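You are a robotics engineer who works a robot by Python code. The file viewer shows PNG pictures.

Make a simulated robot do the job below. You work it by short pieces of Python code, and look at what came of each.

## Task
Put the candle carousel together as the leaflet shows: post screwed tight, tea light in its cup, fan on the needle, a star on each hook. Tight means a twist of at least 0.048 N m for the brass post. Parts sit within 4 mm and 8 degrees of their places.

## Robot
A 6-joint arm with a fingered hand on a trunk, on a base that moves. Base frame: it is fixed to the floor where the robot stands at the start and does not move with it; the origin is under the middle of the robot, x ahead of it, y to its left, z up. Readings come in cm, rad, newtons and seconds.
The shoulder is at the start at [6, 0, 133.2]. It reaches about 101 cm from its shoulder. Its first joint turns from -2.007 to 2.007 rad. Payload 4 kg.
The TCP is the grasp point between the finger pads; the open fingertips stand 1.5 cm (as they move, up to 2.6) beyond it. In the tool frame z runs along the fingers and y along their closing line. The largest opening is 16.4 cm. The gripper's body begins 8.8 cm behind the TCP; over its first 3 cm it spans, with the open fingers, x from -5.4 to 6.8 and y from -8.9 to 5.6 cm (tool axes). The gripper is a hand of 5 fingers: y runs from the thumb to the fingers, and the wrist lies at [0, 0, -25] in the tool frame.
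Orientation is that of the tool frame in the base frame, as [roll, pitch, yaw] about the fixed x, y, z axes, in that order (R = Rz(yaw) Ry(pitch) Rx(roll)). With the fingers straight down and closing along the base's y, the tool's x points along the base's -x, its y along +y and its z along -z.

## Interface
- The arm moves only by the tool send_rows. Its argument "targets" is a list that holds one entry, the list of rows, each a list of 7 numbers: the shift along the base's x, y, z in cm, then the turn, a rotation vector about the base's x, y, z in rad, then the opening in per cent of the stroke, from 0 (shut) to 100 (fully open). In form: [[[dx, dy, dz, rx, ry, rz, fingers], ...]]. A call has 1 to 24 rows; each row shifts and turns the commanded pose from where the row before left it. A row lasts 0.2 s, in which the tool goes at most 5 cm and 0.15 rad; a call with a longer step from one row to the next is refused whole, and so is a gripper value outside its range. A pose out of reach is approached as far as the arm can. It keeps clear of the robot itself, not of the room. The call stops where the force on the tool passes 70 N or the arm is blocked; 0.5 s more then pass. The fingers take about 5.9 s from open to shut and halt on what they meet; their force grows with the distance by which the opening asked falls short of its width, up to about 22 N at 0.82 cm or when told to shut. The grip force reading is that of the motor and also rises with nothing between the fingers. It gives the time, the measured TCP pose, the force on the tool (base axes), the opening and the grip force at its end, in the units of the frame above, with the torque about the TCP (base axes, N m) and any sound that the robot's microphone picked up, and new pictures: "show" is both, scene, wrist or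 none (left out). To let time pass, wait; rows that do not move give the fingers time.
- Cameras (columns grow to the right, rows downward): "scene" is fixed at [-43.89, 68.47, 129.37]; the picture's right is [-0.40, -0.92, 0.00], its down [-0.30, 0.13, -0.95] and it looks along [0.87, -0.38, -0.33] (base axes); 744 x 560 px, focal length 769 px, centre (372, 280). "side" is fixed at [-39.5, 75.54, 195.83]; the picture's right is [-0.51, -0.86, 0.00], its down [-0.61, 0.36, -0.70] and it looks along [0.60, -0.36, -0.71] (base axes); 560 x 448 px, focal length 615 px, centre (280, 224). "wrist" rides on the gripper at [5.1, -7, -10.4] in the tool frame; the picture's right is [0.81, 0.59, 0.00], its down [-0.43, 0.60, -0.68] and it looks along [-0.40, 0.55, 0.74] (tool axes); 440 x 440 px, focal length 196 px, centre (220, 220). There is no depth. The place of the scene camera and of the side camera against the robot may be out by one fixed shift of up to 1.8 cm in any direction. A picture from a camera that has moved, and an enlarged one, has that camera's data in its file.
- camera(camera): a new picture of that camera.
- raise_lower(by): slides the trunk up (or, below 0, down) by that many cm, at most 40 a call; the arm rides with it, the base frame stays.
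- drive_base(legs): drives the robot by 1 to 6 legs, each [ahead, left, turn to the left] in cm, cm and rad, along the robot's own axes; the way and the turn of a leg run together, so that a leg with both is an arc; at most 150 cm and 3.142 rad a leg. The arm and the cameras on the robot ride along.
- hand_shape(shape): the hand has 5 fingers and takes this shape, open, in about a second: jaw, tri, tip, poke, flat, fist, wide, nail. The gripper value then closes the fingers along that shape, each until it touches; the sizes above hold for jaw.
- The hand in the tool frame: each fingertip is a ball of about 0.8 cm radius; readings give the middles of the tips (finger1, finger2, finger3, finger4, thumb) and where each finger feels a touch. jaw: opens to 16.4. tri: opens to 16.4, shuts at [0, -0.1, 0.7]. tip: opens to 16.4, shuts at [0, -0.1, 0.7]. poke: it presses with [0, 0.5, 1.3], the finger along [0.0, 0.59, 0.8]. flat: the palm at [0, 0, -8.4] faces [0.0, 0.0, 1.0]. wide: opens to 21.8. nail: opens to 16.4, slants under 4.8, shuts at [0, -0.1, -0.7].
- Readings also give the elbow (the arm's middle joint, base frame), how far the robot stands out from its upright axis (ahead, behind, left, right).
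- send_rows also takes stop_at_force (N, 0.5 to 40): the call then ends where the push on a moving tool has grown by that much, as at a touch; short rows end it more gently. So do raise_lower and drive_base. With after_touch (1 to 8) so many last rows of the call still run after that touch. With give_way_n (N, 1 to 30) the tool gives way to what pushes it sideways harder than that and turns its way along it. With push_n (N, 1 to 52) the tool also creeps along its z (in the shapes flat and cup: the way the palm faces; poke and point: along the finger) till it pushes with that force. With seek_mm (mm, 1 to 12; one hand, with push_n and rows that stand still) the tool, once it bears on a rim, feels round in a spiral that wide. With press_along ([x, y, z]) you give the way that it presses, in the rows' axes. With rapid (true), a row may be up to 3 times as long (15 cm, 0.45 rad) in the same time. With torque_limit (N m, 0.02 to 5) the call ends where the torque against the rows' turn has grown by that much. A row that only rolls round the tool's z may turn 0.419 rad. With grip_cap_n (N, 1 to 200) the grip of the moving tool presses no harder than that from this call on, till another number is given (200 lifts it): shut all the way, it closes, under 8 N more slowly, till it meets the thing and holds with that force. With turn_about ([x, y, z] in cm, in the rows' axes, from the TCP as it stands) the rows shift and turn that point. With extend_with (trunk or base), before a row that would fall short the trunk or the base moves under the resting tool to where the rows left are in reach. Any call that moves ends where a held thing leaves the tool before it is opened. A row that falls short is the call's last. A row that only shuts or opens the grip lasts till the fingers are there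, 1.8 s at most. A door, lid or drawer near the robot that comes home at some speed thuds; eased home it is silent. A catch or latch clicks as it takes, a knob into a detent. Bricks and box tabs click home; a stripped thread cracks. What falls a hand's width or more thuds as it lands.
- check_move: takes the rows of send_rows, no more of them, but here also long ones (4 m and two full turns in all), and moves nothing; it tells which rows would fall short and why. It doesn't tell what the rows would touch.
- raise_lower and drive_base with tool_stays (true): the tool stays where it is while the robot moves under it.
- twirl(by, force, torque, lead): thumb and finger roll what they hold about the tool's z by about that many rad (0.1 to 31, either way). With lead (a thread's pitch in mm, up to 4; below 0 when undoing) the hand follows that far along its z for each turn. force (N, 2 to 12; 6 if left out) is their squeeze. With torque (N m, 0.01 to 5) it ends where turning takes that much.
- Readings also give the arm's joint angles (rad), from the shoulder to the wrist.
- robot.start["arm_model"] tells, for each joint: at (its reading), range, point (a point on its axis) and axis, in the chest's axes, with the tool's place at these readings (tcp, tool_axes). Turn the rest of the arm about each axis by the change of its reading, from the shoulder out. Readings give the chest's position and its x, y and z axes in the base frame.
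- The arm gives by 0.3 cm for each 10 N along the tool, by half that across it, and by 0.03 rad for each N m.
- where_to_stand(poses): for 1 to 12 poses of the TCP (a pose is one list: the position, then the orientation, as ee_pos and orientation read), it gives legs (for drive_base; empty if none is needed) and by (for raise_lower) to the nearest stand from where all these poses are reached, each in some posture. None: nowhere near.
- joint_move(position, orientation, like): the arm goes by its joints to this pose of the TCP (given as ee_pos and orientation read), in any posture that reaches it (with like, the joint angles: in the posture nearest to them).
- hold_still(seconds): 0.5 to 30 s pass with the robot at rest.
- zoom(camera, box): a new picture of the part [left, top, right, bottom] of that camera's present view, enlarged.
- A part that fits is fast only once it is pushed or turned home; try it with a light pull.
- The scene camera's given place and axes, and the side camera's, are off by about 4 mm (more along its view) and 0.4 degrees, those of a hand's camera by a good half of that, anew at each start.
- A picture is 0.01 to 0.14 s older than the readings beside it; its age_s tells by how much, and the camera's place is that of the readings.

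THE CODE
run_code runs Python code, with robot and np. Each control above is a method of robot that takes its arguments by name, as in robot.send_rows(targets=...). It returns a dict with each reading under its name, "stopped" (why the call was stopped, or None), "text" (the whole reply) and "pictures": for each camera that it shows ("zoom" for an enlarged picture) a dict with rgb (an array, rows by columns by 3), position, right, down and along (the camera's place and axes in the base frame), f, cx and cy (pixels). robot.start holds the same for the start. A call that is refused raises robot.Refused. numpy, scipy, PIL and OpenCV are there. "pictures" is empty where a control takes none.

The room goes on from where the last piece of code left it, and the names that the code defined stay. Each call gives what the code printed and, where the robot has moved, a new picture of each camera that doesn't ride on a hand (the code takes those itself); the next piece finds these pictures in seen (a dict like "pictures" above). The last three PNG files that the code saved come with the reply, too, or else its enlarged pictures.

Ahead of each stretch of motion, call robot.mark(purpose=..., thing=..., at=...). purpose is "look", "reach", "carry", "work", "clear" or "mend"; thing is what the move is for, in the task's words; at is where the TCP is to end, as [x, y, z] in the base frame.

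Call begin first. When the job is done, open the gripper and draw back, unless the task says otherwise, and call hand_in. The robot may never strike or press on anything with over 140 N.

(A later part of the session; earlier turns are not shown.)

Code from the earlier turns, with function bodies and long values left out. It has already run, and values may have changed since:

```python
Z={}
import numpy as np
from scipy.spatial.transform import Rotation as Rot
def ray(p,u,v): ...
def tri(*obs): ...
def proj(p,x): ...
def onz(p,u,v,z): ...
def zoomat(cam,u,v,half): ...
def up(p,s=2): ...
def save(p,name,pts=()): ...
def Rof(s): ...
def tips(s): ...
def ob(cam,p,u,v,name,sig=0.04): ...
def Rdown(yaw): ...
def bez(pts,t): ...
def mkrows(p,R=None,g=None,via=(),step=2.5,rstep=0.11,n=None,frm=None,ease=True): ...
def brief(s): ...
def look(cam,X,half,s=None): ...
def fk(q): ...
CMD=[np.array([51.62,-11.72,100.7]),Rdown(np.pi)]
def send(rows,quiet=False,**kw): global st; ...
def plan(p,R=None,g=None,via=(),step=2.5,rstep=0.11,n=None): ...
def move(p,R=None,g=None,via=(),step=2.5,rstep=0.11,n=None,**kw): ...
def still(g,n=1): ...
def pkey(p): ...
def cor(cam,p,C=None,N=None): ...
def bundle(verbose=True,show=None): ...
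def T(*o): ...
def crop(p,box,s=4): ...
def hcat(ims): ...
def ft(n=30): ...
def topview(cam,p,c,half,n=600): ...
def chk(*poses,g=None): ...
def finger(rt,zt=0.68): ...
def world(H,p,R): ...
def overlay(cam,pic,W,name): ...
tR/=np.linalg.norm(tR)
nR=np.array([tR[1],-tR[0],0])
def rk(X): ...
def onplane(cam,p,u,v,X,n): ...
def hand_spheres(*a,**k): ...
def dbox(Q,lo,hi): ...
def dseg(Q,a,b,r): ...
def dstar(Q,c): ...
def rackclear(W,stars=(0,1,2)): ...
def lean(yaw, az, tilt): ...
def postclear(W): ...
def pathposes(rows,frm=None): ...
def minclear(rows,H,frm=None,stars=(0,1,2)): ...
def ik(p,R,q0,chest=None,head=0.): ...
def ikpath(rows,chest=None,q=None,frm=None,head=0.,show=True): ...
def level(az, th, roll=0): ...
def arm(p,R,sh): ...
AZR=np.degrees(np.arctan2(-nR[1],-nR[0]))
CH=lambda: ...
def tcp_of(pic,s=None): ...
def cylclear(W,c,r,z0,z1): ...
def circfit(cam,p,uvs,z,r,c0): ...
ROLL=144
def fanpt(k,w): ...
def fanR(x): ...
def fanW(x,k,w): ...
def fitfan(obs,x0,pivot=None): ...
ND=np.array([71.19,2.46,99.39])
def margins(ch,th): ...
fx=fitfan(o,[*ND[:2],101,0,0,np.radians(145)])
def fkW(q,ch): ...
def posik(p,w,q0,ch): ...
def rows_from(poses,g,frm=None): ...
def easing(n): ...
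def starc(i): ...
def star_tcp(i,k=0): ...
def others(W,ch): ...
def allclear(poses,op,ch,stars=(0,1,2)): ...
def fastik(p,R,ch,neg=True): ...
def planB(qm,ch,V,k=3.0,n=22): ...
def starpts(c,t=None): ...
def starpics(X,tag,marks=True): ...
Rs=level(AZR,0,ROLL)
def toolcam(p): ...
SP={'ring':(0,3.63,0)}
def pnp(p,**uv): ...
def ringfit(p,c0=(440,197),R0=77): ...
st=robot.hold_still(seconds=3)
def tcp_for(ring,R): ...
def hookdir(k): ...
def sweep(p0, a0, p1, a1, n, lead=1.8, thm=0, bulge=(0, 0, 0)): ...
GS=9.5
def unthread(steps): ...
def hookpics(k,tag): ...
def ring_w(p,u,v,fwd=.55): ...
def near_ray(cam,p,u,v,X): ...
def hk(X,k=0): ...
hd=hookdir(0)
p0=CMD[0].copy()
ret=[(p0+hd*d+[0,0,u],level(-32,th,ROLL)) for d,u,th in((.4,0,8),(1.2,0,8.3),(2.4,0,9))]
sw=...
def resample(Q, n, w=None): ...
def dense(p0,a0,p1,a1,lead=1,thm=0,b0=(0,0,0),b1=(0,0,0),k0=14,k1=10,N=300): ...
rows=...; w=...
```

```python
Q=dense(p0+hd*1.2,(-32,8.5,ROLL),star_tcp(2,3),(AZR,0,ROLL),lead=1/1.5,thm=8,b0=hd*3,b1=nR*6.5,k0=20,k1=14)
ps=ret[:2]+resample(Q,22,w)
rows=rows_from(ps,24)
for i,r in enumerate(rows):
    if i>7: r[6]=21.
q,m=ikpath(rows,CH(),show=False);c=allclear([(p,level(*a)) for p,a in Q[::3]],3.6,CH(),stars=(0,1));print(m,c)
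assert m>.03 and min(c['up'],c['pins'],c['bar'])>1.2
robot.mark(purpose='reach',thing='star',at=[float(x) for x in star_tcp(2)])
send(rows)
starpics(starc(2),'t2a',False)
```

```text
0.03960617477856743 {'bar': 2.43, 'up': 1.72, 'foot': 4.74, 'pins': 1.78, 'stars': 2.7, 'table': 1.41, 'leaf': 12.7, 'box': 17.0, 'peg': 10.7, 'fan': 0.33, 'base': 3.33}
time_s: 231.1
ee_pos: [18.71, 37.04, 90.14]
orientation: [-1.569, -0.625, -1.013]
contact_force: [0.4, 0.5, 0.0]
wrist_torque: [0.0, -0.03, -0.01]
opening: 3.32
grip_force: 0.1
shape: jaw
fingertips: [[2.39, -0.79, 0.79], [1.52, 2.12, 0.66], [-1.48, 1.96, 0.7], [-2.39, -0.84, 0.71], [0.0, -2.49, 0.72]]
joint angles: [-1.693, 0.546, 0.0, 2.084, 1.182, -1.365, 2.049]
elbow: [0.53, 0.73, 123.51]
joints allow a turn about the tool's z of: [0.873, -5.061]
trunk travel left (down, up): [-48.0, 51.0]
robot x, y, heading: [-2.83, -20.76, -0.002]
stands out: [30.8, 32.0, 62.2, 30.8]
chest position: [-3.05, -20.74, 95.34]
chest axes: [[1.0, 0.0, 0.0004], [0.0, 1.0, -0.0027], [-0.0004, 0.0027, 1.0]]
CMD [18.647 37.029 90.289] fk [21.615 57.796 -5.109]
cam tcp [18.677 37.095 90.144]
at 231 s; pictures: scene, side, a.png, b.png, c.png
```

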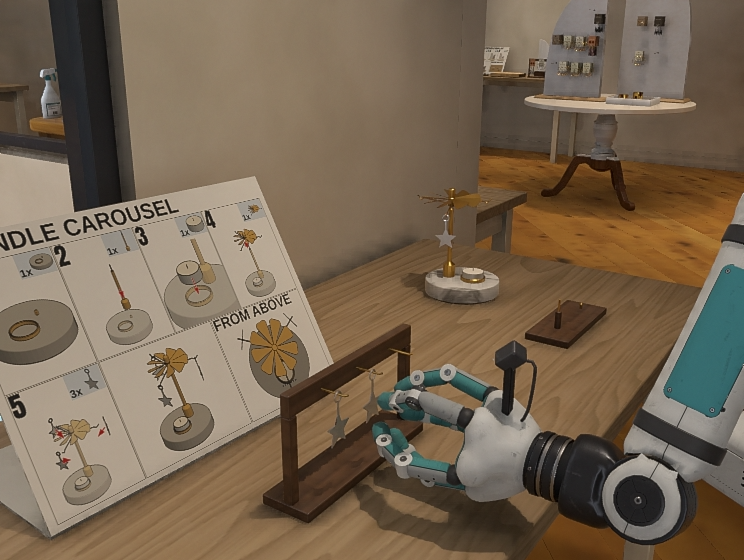

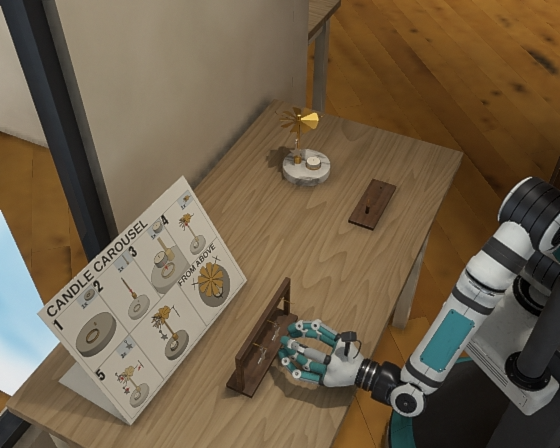

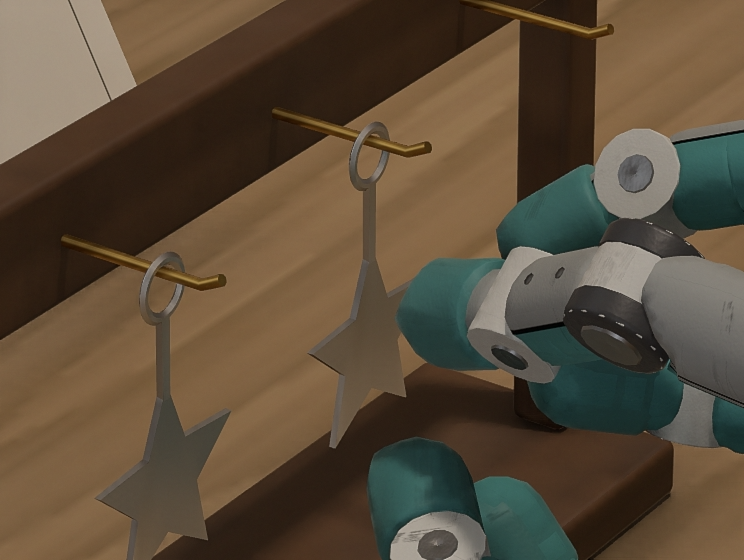

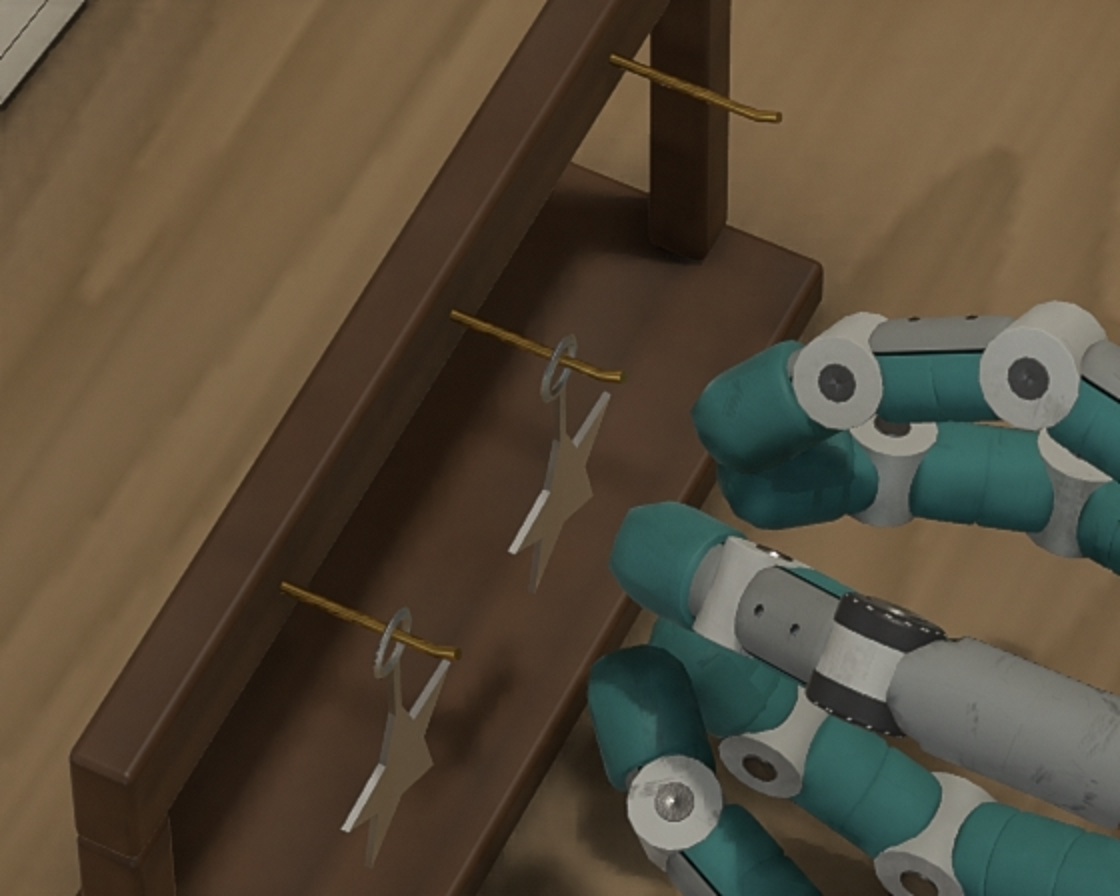

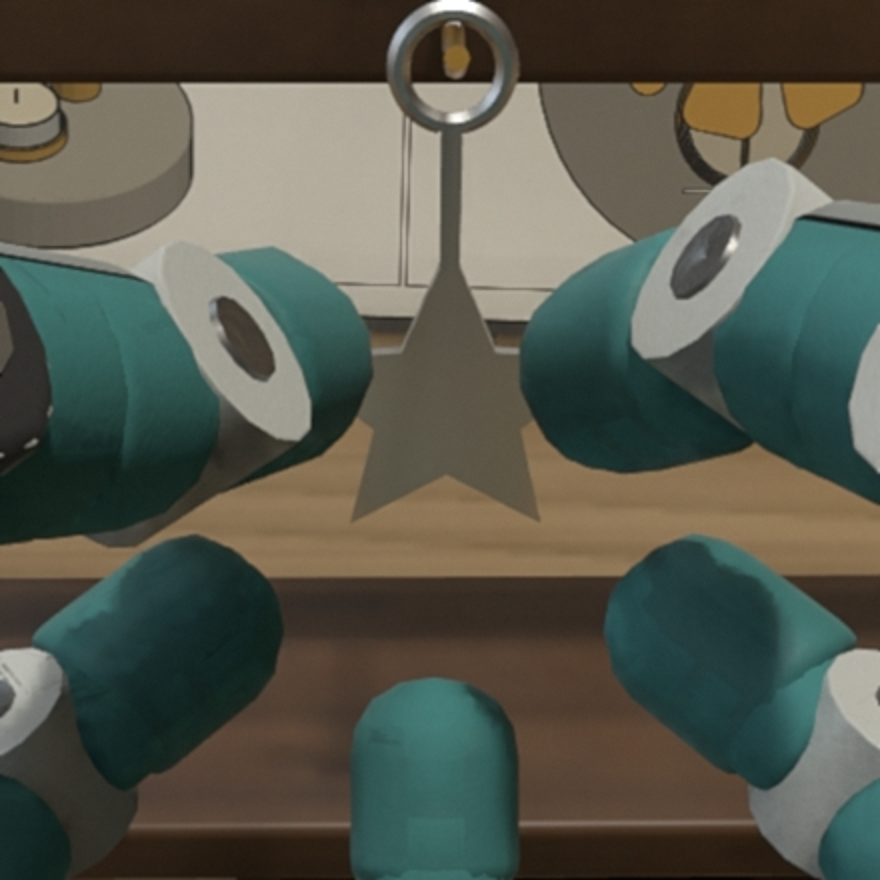

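```python
x,rg=pnp(Z['wt2a'],ring=(453.5,65),nUL=(403,354),nUR=(495,353),nLL=(373,430),nLR=(522,428),nB=(447,475),lL=(351,522),lR=(540,522))
print(SP)
Z['sf1']=look('scene',ND-[0,0,3],52);save(cor('scene',Z['sf1']),'a.png')
Z['df1']=look('side',ND-[0,0,3],40);save(cor('side',Z['df1']),'b.png')
print([k for k in Z if k.startswith('w')])
```

```text
star fwd,left,up [ 3.504 -0.119  0.049] roll,pitch(top fwd),yaw [ 0.089 -0.886  0.844] ring [ 3.448 -0.125  3.679] rms 1.0
{'ring': (0, 3.63, 0), 'aR': (np.float64(1.8070073809607916), np.float64(0.5871322893124001), -0.07), 'lR': (np.float64(1.116791979355699), np.float64(-1.5371322893124), -0.07), 'lL': (np.float64(-1.1167919793556986), np.float64(-1.5371322893124002), -0.07), 'aL': (np.float64(-1.8070073809607918), np.float64(0.5871322893123997), -0.07), 'nUR': (np.float64(0.49961746444860217), np.float64(0.6876644452187053), -0.07), 'nLR': (np.float64(0.8083980388508806), np.float64(-0.26266444521870524), -0.07), 'nB': (np.float64(1.0409497792752501e-16), np.float64(-0.85), -0.07), 'nLL': (np.float64(-0.8083980388508805), np.float64(-0.2626644452187054), -0.07), 'nUL': (np.float64(-0.49961746444860233), np.float64(0.6876644452187052), -0.07)}
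['w0base', 'w0post', 'w0fan', 'w1', 'w1post', 'w1base', 'w1fan', 'w2post', 'w3post', 'w4', 'w4b', 'w5', 'w5b', 'w6', 'w7', 'w8', 'w8b', 'w9', 'w9b', 'w10', 'w10b', 'w11', 'w11b', 'w12', 'w12b', 'w13', 'w17', 'w17t', 'w17s', 'w17n', 'w18t', 'w19', 'w19t', 'w20t', 'w21t', 'w22t', 'w23', 'w23b', 'w24', 'w25', 'w26', 'w27', 'w28', 'w29', 'w29b', 'w30', 'w32', 'w33', 'w34', 'w35', 'w36', 'w36r', 'w37', 'w38', 'w39', 'w40', 'w41', 'w42', 'w43', 'w44', 'w45', 'w46', 'w47', 'w49', 'w50', 'w51', 'w52', 'w52b', 'wh9', 'wh10', 'wt2a']
at 231 s; pictures: a.png, b.png
```

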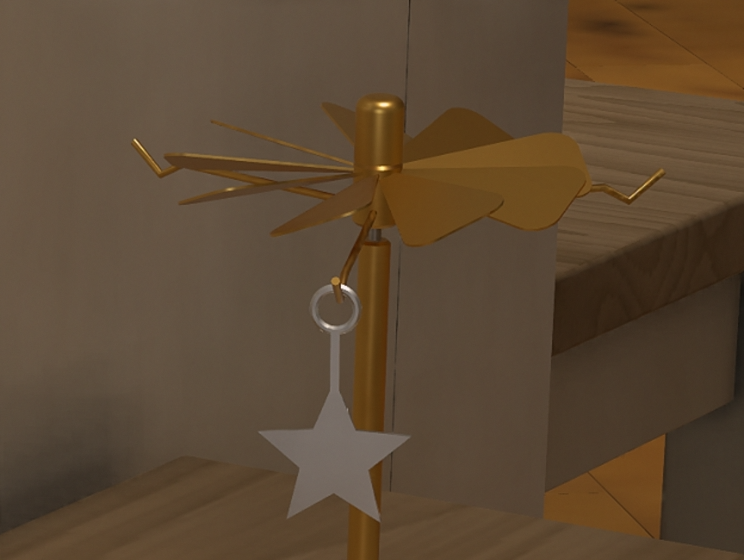

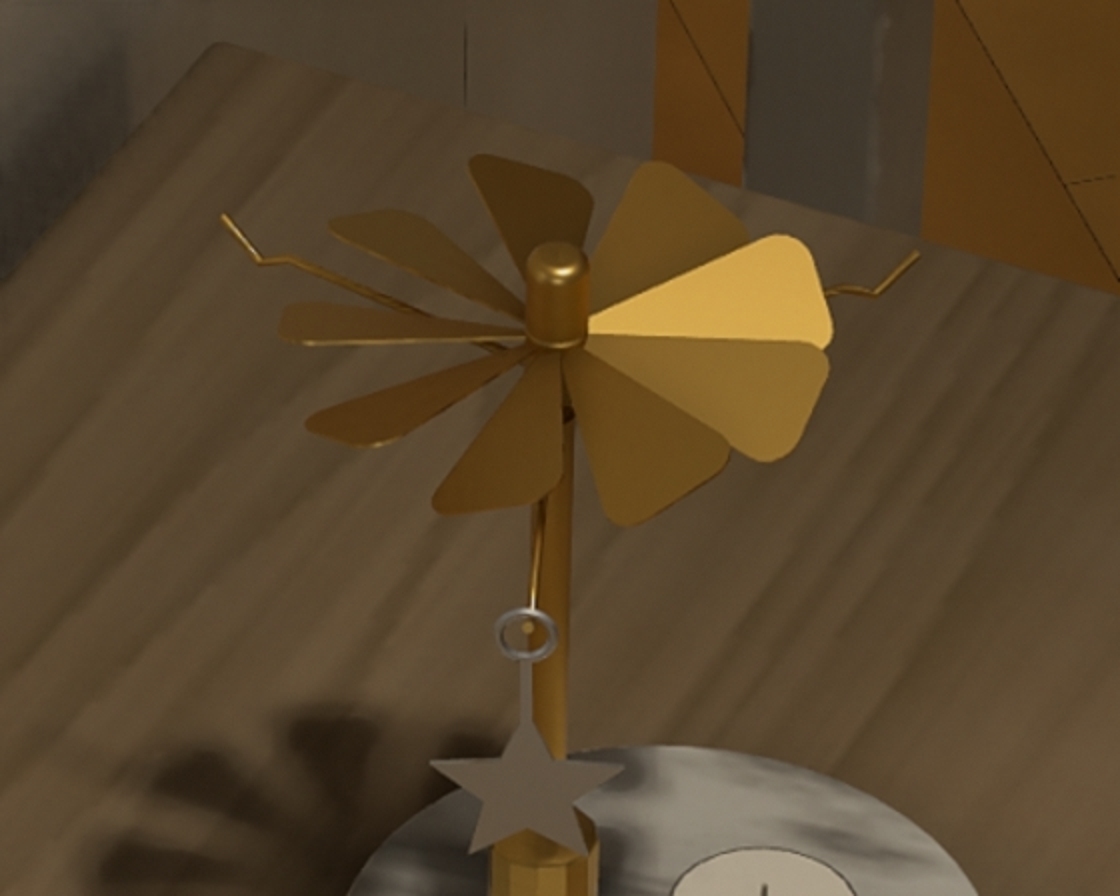

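```python
fx1=fitfan([('scene',Z['sf1'],336,282,0,'t'),('scene',Z['sf1'],663,172,1,'t'),('scene',Z['sf1'],629,200,1,'v'),('scene',Z['sf1'],134,141,2,'t'),('scene',Z['sf1'],161,174,2,'v'),('scene',Z['sf1'],381,97,0,'top'),
 ('side',Z['df1'],528,627,0,'t'),('side',Z['df1'],918,254,1,'t'),('side',Z['df1'],876,294,1,'v'),('side',Z['df1'],224,216,2,'t'),('side',Z['df1'],259,261,2,'v'),('side',Z['df1'],557,260,0,'top')],fx,pivot=1.57)
for k in range(3): print(k,[fanW(fx1,k,w_) for w_ in 'tv'])
d=-nR*2.92+tR*.11+[0,0,.02];p0=CMD[0].copy()
send(rows_from([(p0+d*f,Rs) for f in(.12,.36,.64,.88,1)],21),quiet=True);print(st['ee_pos'],st['stopped'])
starpics(starc(2),'t2b',False)
```

```text
fan top [ 71.085   2.522 100.984] tilt [-1.301 -2.369] az 143.92793534785352 res [-0.01  0.02 -0.02 -0.01 -0.02  0.03  0.03  0.01  0.02  0.   -0.   -0.
 -0.    0.02 -0.01 -0.01 -0.04  0.01 -0.02  0.    0.04  0.01  0.03 -0.09
 -0.03  0.02  0.02]
0 [array([65.004,  6.971, 98.128]), array([65.751,  6.432, 97.481])]
1 [array([70.375, -5.15 , 98.626]), array([70.498, -4.281, 97.921])]
2 [array([78.185,  5.574, 98.706]), array([77.401,  5.197, 97.991])]
[21.45, 38.6, 90.16] None
cam tcp [21.201 38.603 90.234]
at 232 s; pictures: scene, side, a.png, b.png, c.png
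```

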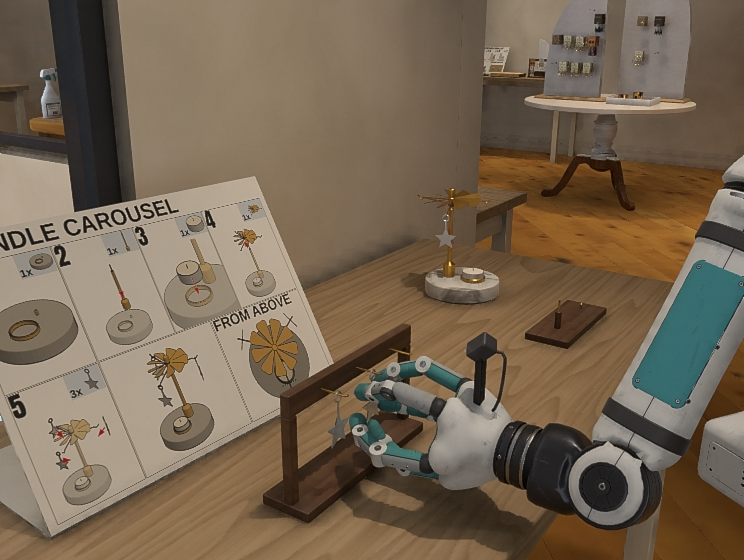

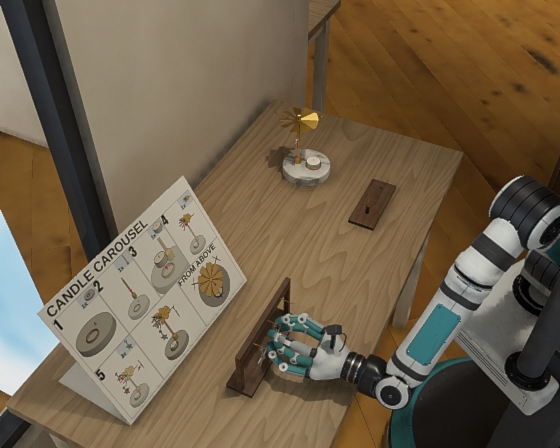

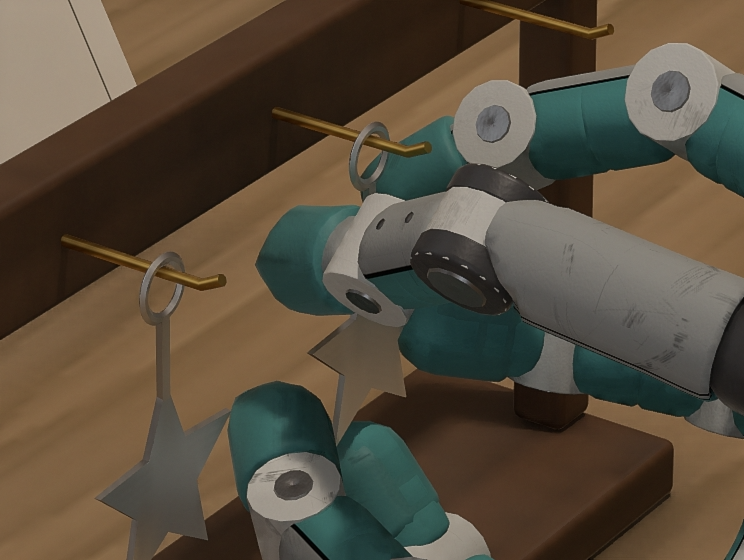

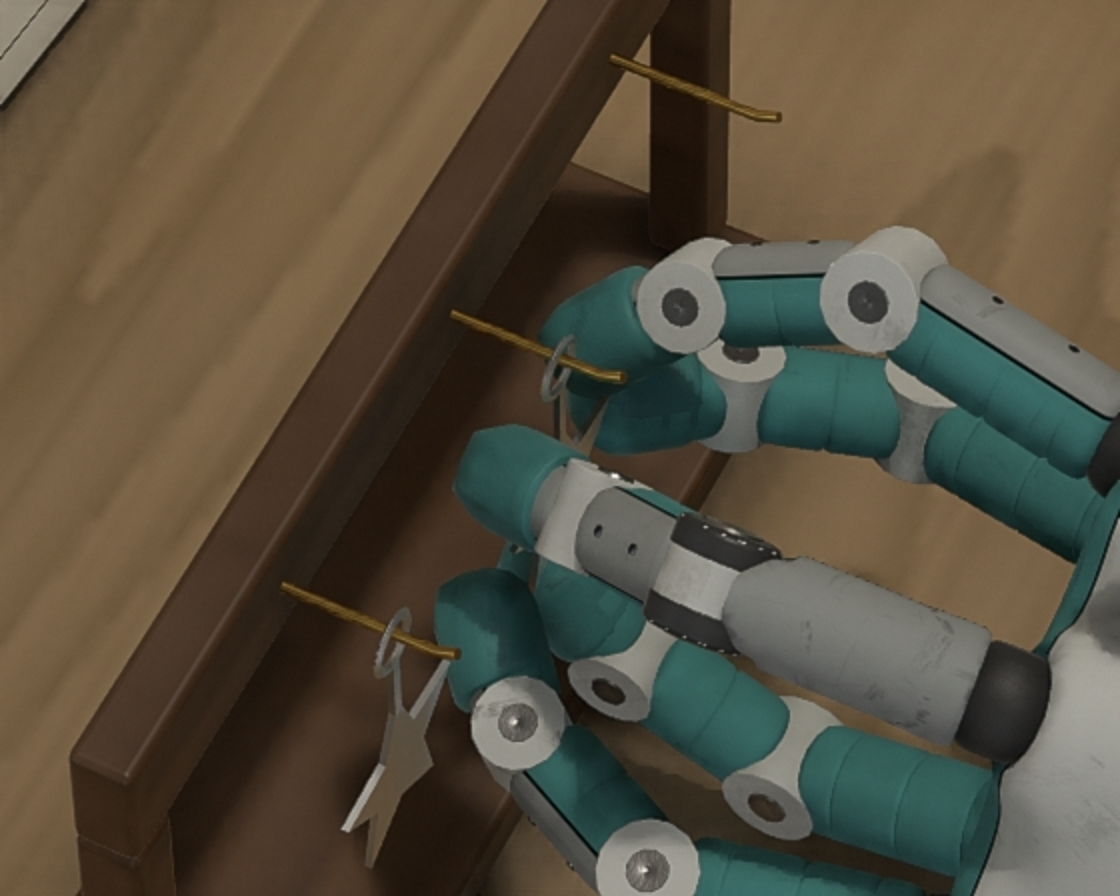

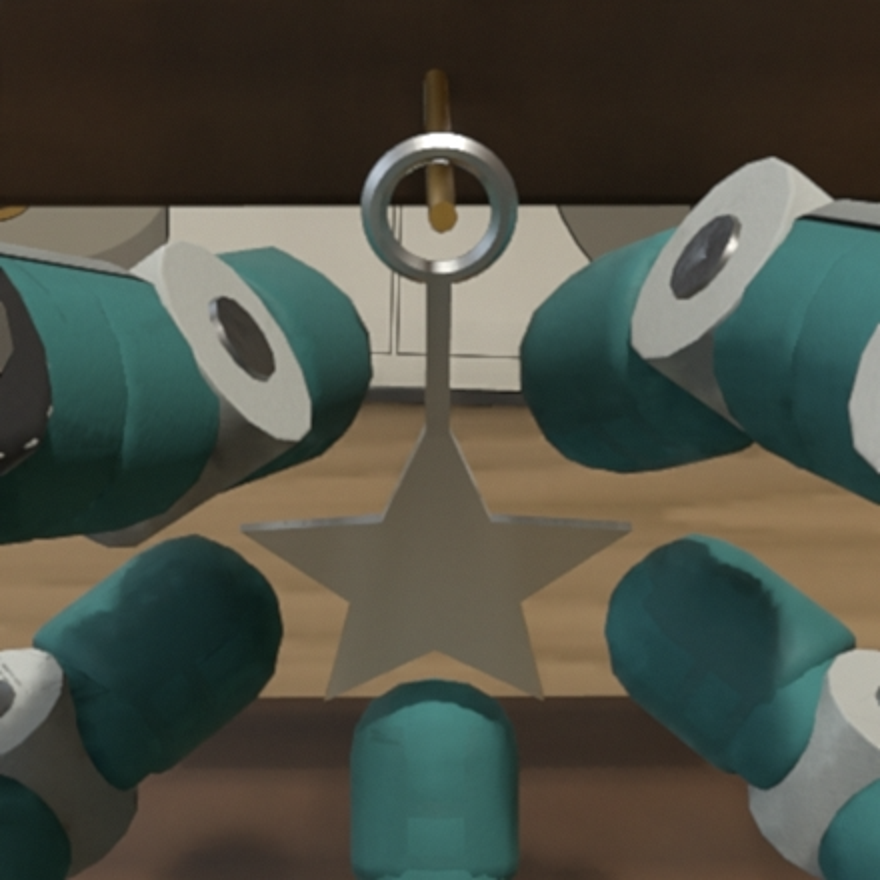

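```python
print(ringfit(Z['wt2b'],(439,207)))
x,rg=pnp(Z['wt2b'],ring=ringfit(Z['wt2b'],(439,207)),aL=(241,531),aR=(632,531),nUL=(383,522),nUR=(491,522),nLL=(350,602),nLR=(522,601),nB=(435,650),lL=(326,701),lR=(544,701))
print(CMD[0])
```

```text
(440, 212)
star fwd,left,up [ 0.627  0.027 -0.083] roll,pitch(top fwd),yaw [0.034 0.078 0.207] ring [0.632 0.025 3.547] rms 1.0
[21.173 38.497 90.309]
at 232 s; pictures: none, as the robot has not moved
```

```python
rows=[[0,0,-.04,0,0,0,19.],[0,0,-.04,0,0,0,16.],[0,0,0,0,0,0,13.5]]
send(rows,quiet=True,grip_cap_n=2);print(st['ee_pos'],st['stopped'],st['opening'],st['fingertips'])
starpics(starc(2),'t2c',False)
```

```text
[21.34, 38.58, 89.98] None 2.45 [[1.68, -0.53, 0.59], [1.01, 1.43, 0.68], [-1.1, 1.49, 0.56], [-1.71, -0.54, 0.6], [-0.02, -1.95, 0.59]]
cam tcp [21.252 38.634 90.106]
at 234 s; pictures: scene, side, a.png, b.png, c.png
```

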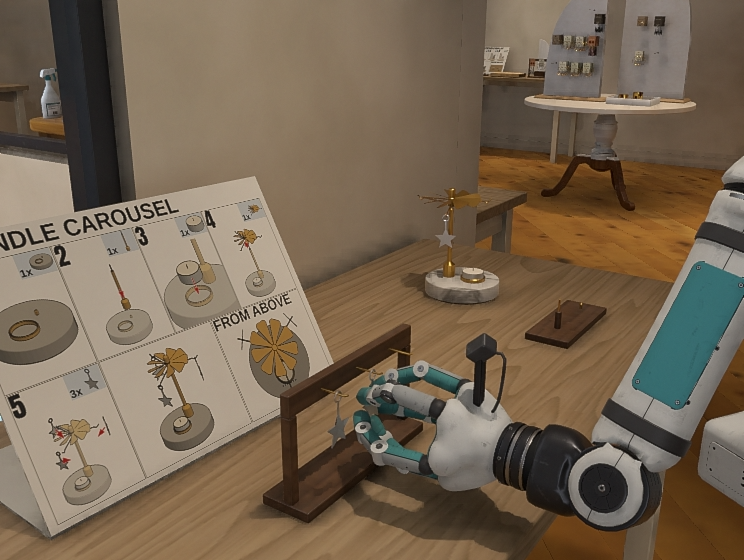

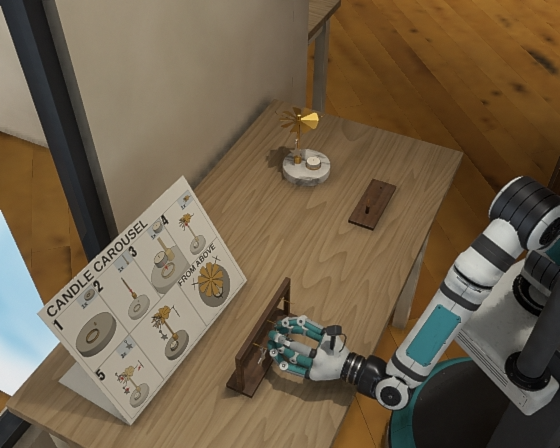

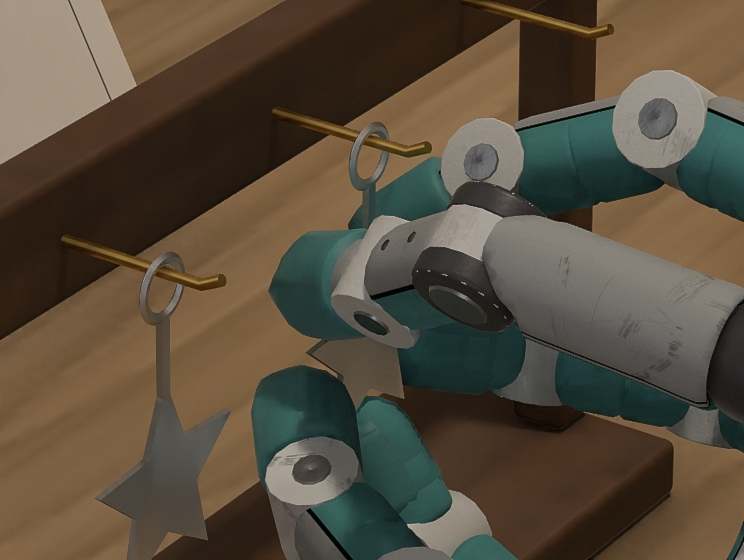

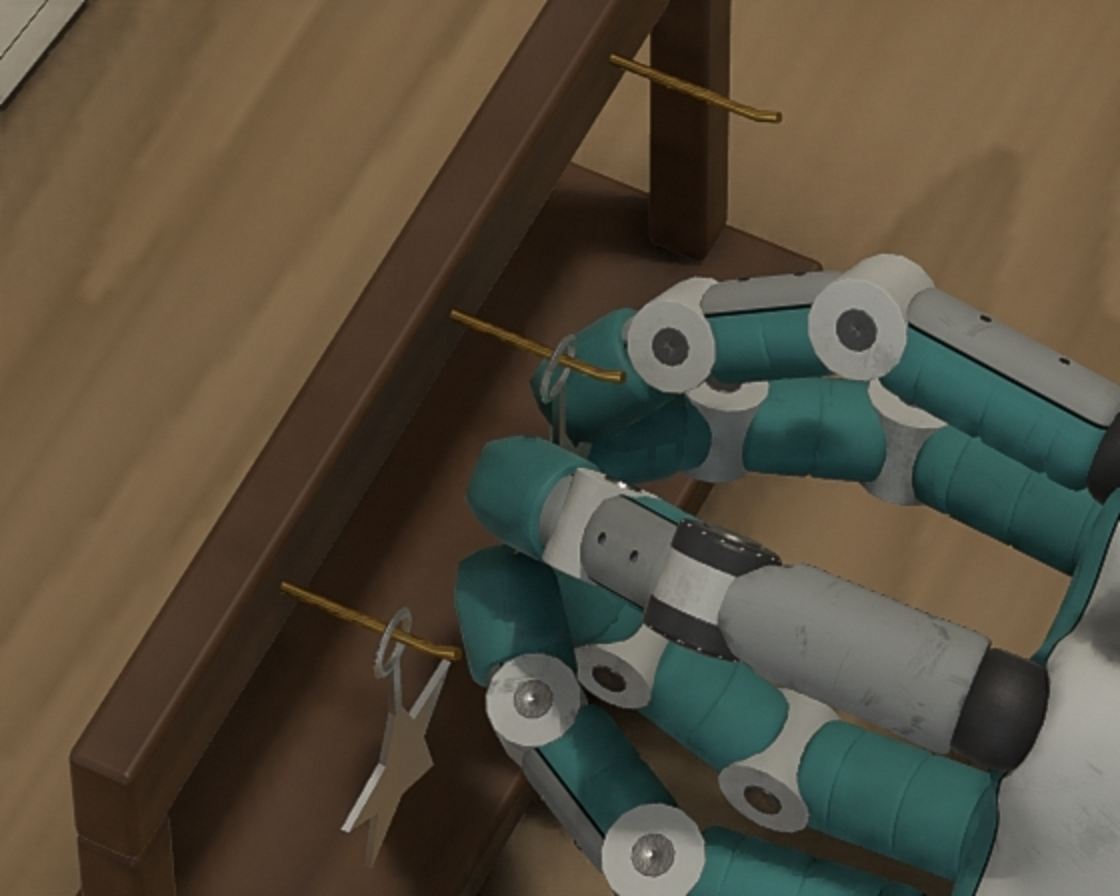

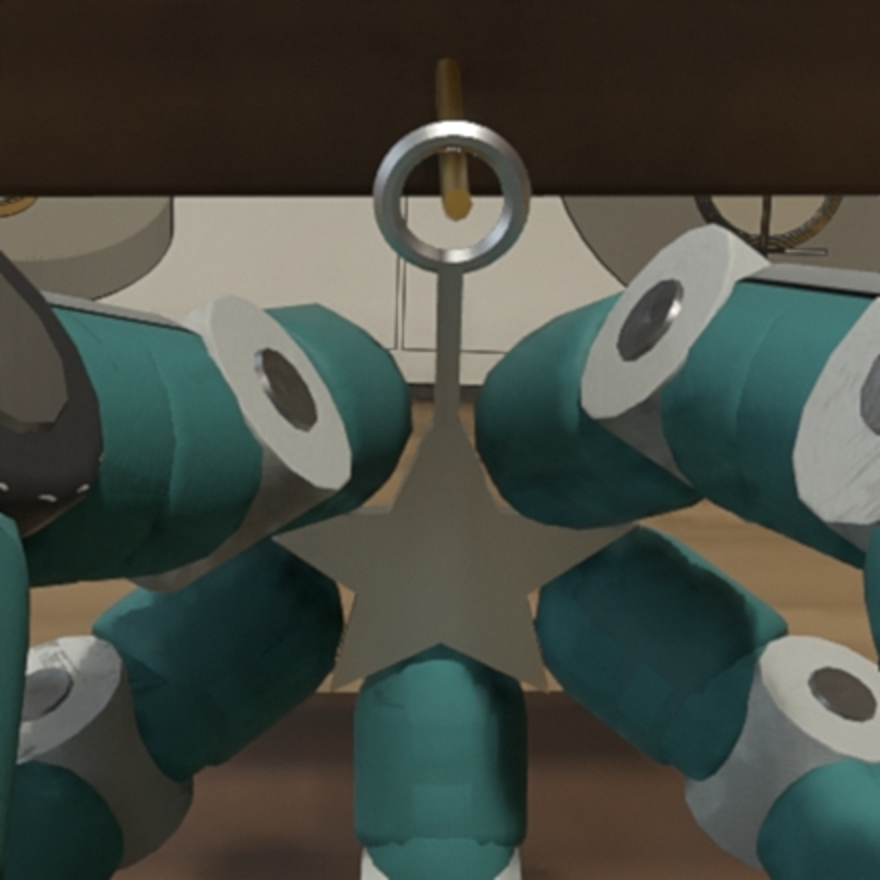

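```python
x,rg=pnp(Z['wt2c'],ring=(452,197),nUL=(391,513),nUR=(498,514),nLL=(356,594),nLR=(528,595),nB=(442,644),lL=(332,693),lR=(549,696))
send([[0,0,0,0,0,0,GS]],quiet=True,grip_cap_n=2);print(st['text'])
starpics(starc(2),'t2d',False)
```

```text
star fwd,left,up [ 0.649 -0.038 -0.005] roll,pitch(top fwd),yaw [ 0.449  0.986 -0.344] ring [ 0.711 -0.067  3.624] rms 1.0
time_s: 234.9
ee_pos: [21.34, 38.58, 89.99]
orientation: [-1.568, -0.626, -1.013]
contact_force: [-0.5, 0.4, -0.4]
mean force: [0.07, 0.06, 0.19]
wrist_torque: [0.03, 0.01, 0.0]
opening: 1.98
grip_force: 2.0
shape: jaw
fingertips: [[1.58, -0.43, 0.69], [1.03, 1.35, 0.67], [-1.02, 1.23, 0.58], [-1.51, -0.44, 0.6], [-0.03, -1.72, 0.56]]
touch: [[1.08, -0.23, 0.69], [0.57, 0.86, 0.55], [-0.5, 0.88, 0.64], [-1.11, -0.17, 0.66], [-0.01, -1.1, 0.55]]
joint angles: [-1.634, 0.569, 0.0, 2.042, 1.131, -1.33, 2.042]
elbow: [1.85, 1.34, 123.15]
joints allow a turn about the tool's z of: [0.873, -5.061]
trunk travel left (down, up): [-48.0, 51.0]
robot x, y, heading: [-2.83, -20.76, -0.002]
stands out: [30.8, 32.0, 63.1, 30.8]
chest position: [-3.05, -20.74, 95.34]
chest axes: [[1.0, 0.0, 0.0003], [0.0, 1.0, -0.0027], [-0.0003, 0.0027, 1.0]]
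cam tcp [21.254 38.647 90.133]
at 235 s; pictures: scene, side, a.png, b.png, c.png
```

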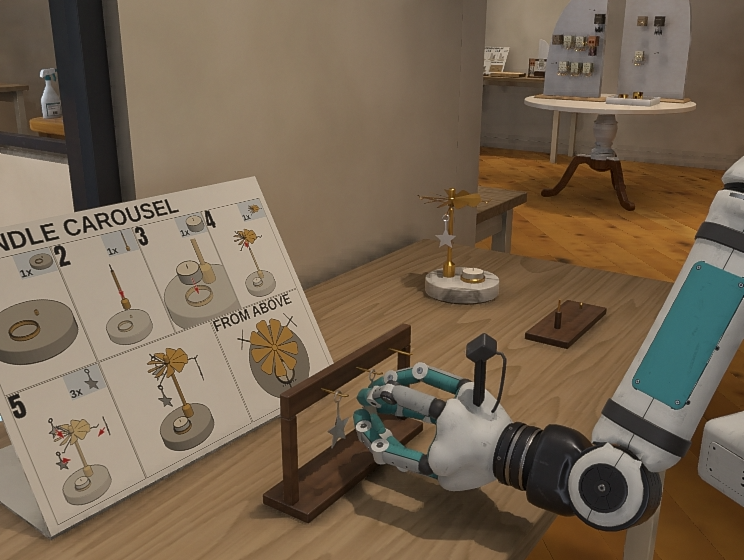

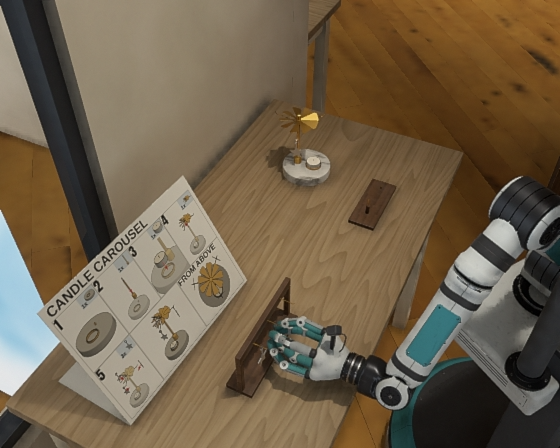

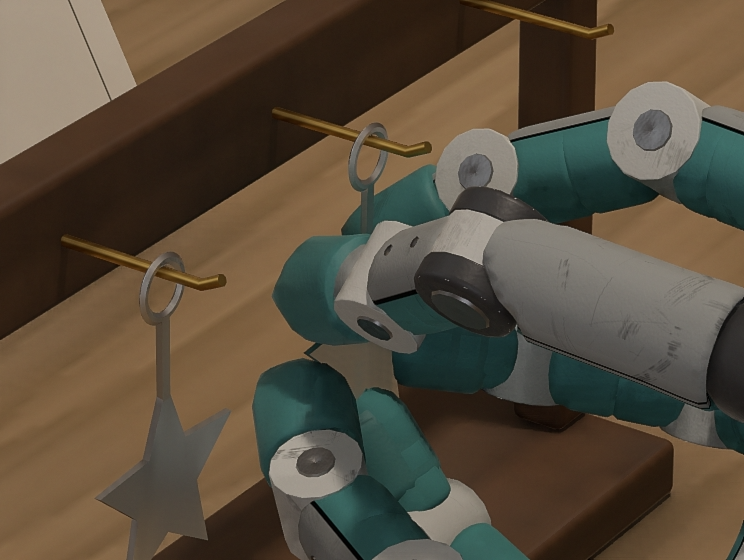

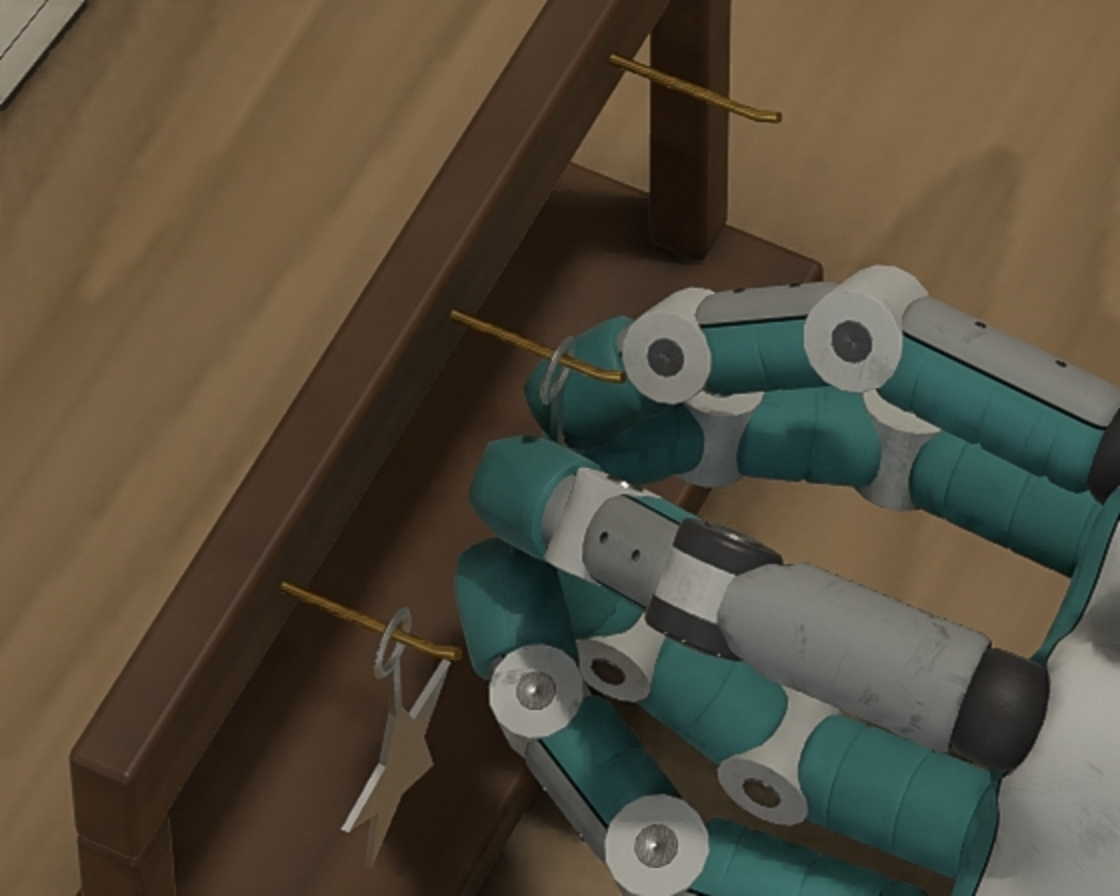

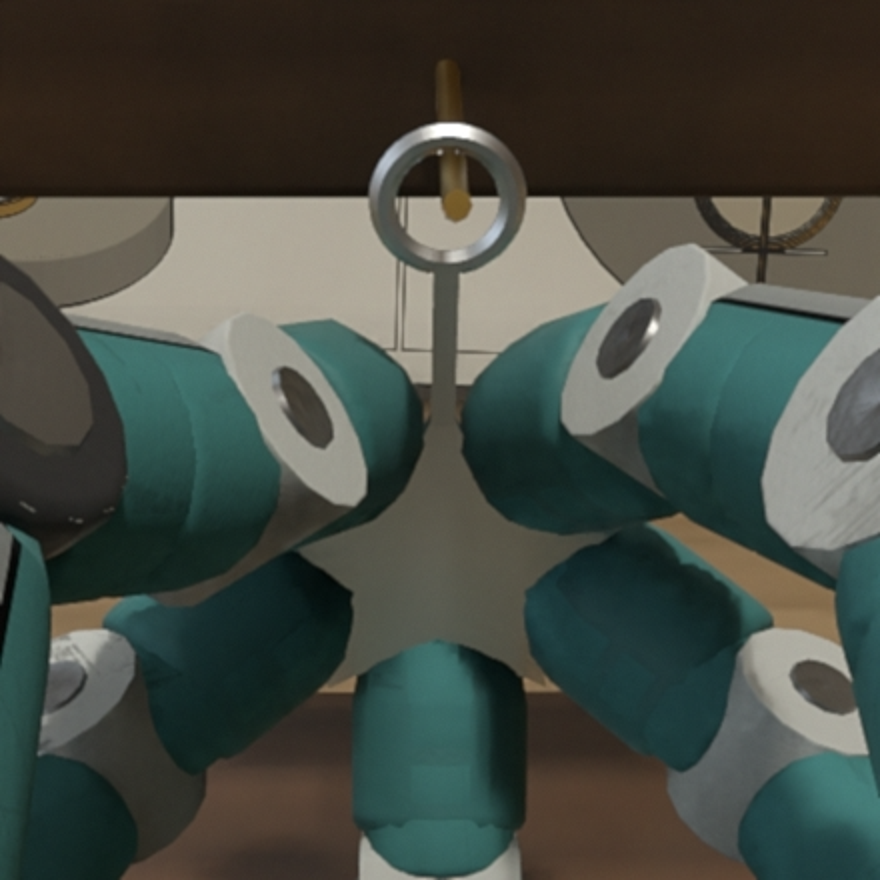

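```python
fx=fx1.copy()
robot.mark(purpose='carry',thing='star',at=[float(x) for x in fanW(fx,1,'v')+hookdir(1)*1.0-[0,0,3.7]])
ps=unthread([(0,.04,0,0),(0,.12,.02,0),(.1,.12,.02,0),(.3,0,0,0),(.4,.02,0,0),(.3,.14,0,0),(.4,.14,0,0),(.8,.1,0,.5),(1.1,.05,.1,1.5)])
send(rows_from(ps,GS),quiet=True,grip_cap_n=2.6);print(st['text'])
starpics(starc(2)+nR*2,'t2e',False)
```

```text
time_s: 237.1
ee_pos: [18.44, 36.58, 90.64]
orientation: [-1.601, -0.63, -0.992]
contact_force: [0.0, -0.5, 0.0]
wrist_torque: [0.04, -0.02, -0.02]
opening: 2.03
grip_force: 1.8
shape: jaw
fingertips: [[1.64, -0.51, 0.61], [0.86, 1.38, 0.67], [-1.02, 1.23, 0.58], [-1.51, -0.44, 0.6], [-0.03, -1.72, 0.56]]
touch: [[0.99, -0.26, 0.61], [0.61, 0.8, 0.66], [-0.53, 0.95, 0.55], [-1.08, -0.22, 0.54], [0.0, -1.16, 0.58]]
joint angles: [-1.7, 0.508, 0.0, 2.103, 1.203, -1.335, 2.021]
elbow: [0.45, -1.03, 124.51]
joints allow a turn about the tool's z of: [0.873, -4.887]
trunk travel left (down, up): [-48.0, 51.0]
robot x, y, heading: [-2.83, -20.76, -0.002]
stands out: [30.8, 32.0, 61.1, 30.8]
chest position: [-3.06, -20.76, 95.34]
chest axes: [[1.0, 0.0, 0.0005], [0.0, 1.0, -0.0025], [-0.0005, 0.0025, 1.0]]
cam tcp [18.257 36.675 90.858]
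at 237 s; pictures: scene, side, a.png, b.png, c.png
```

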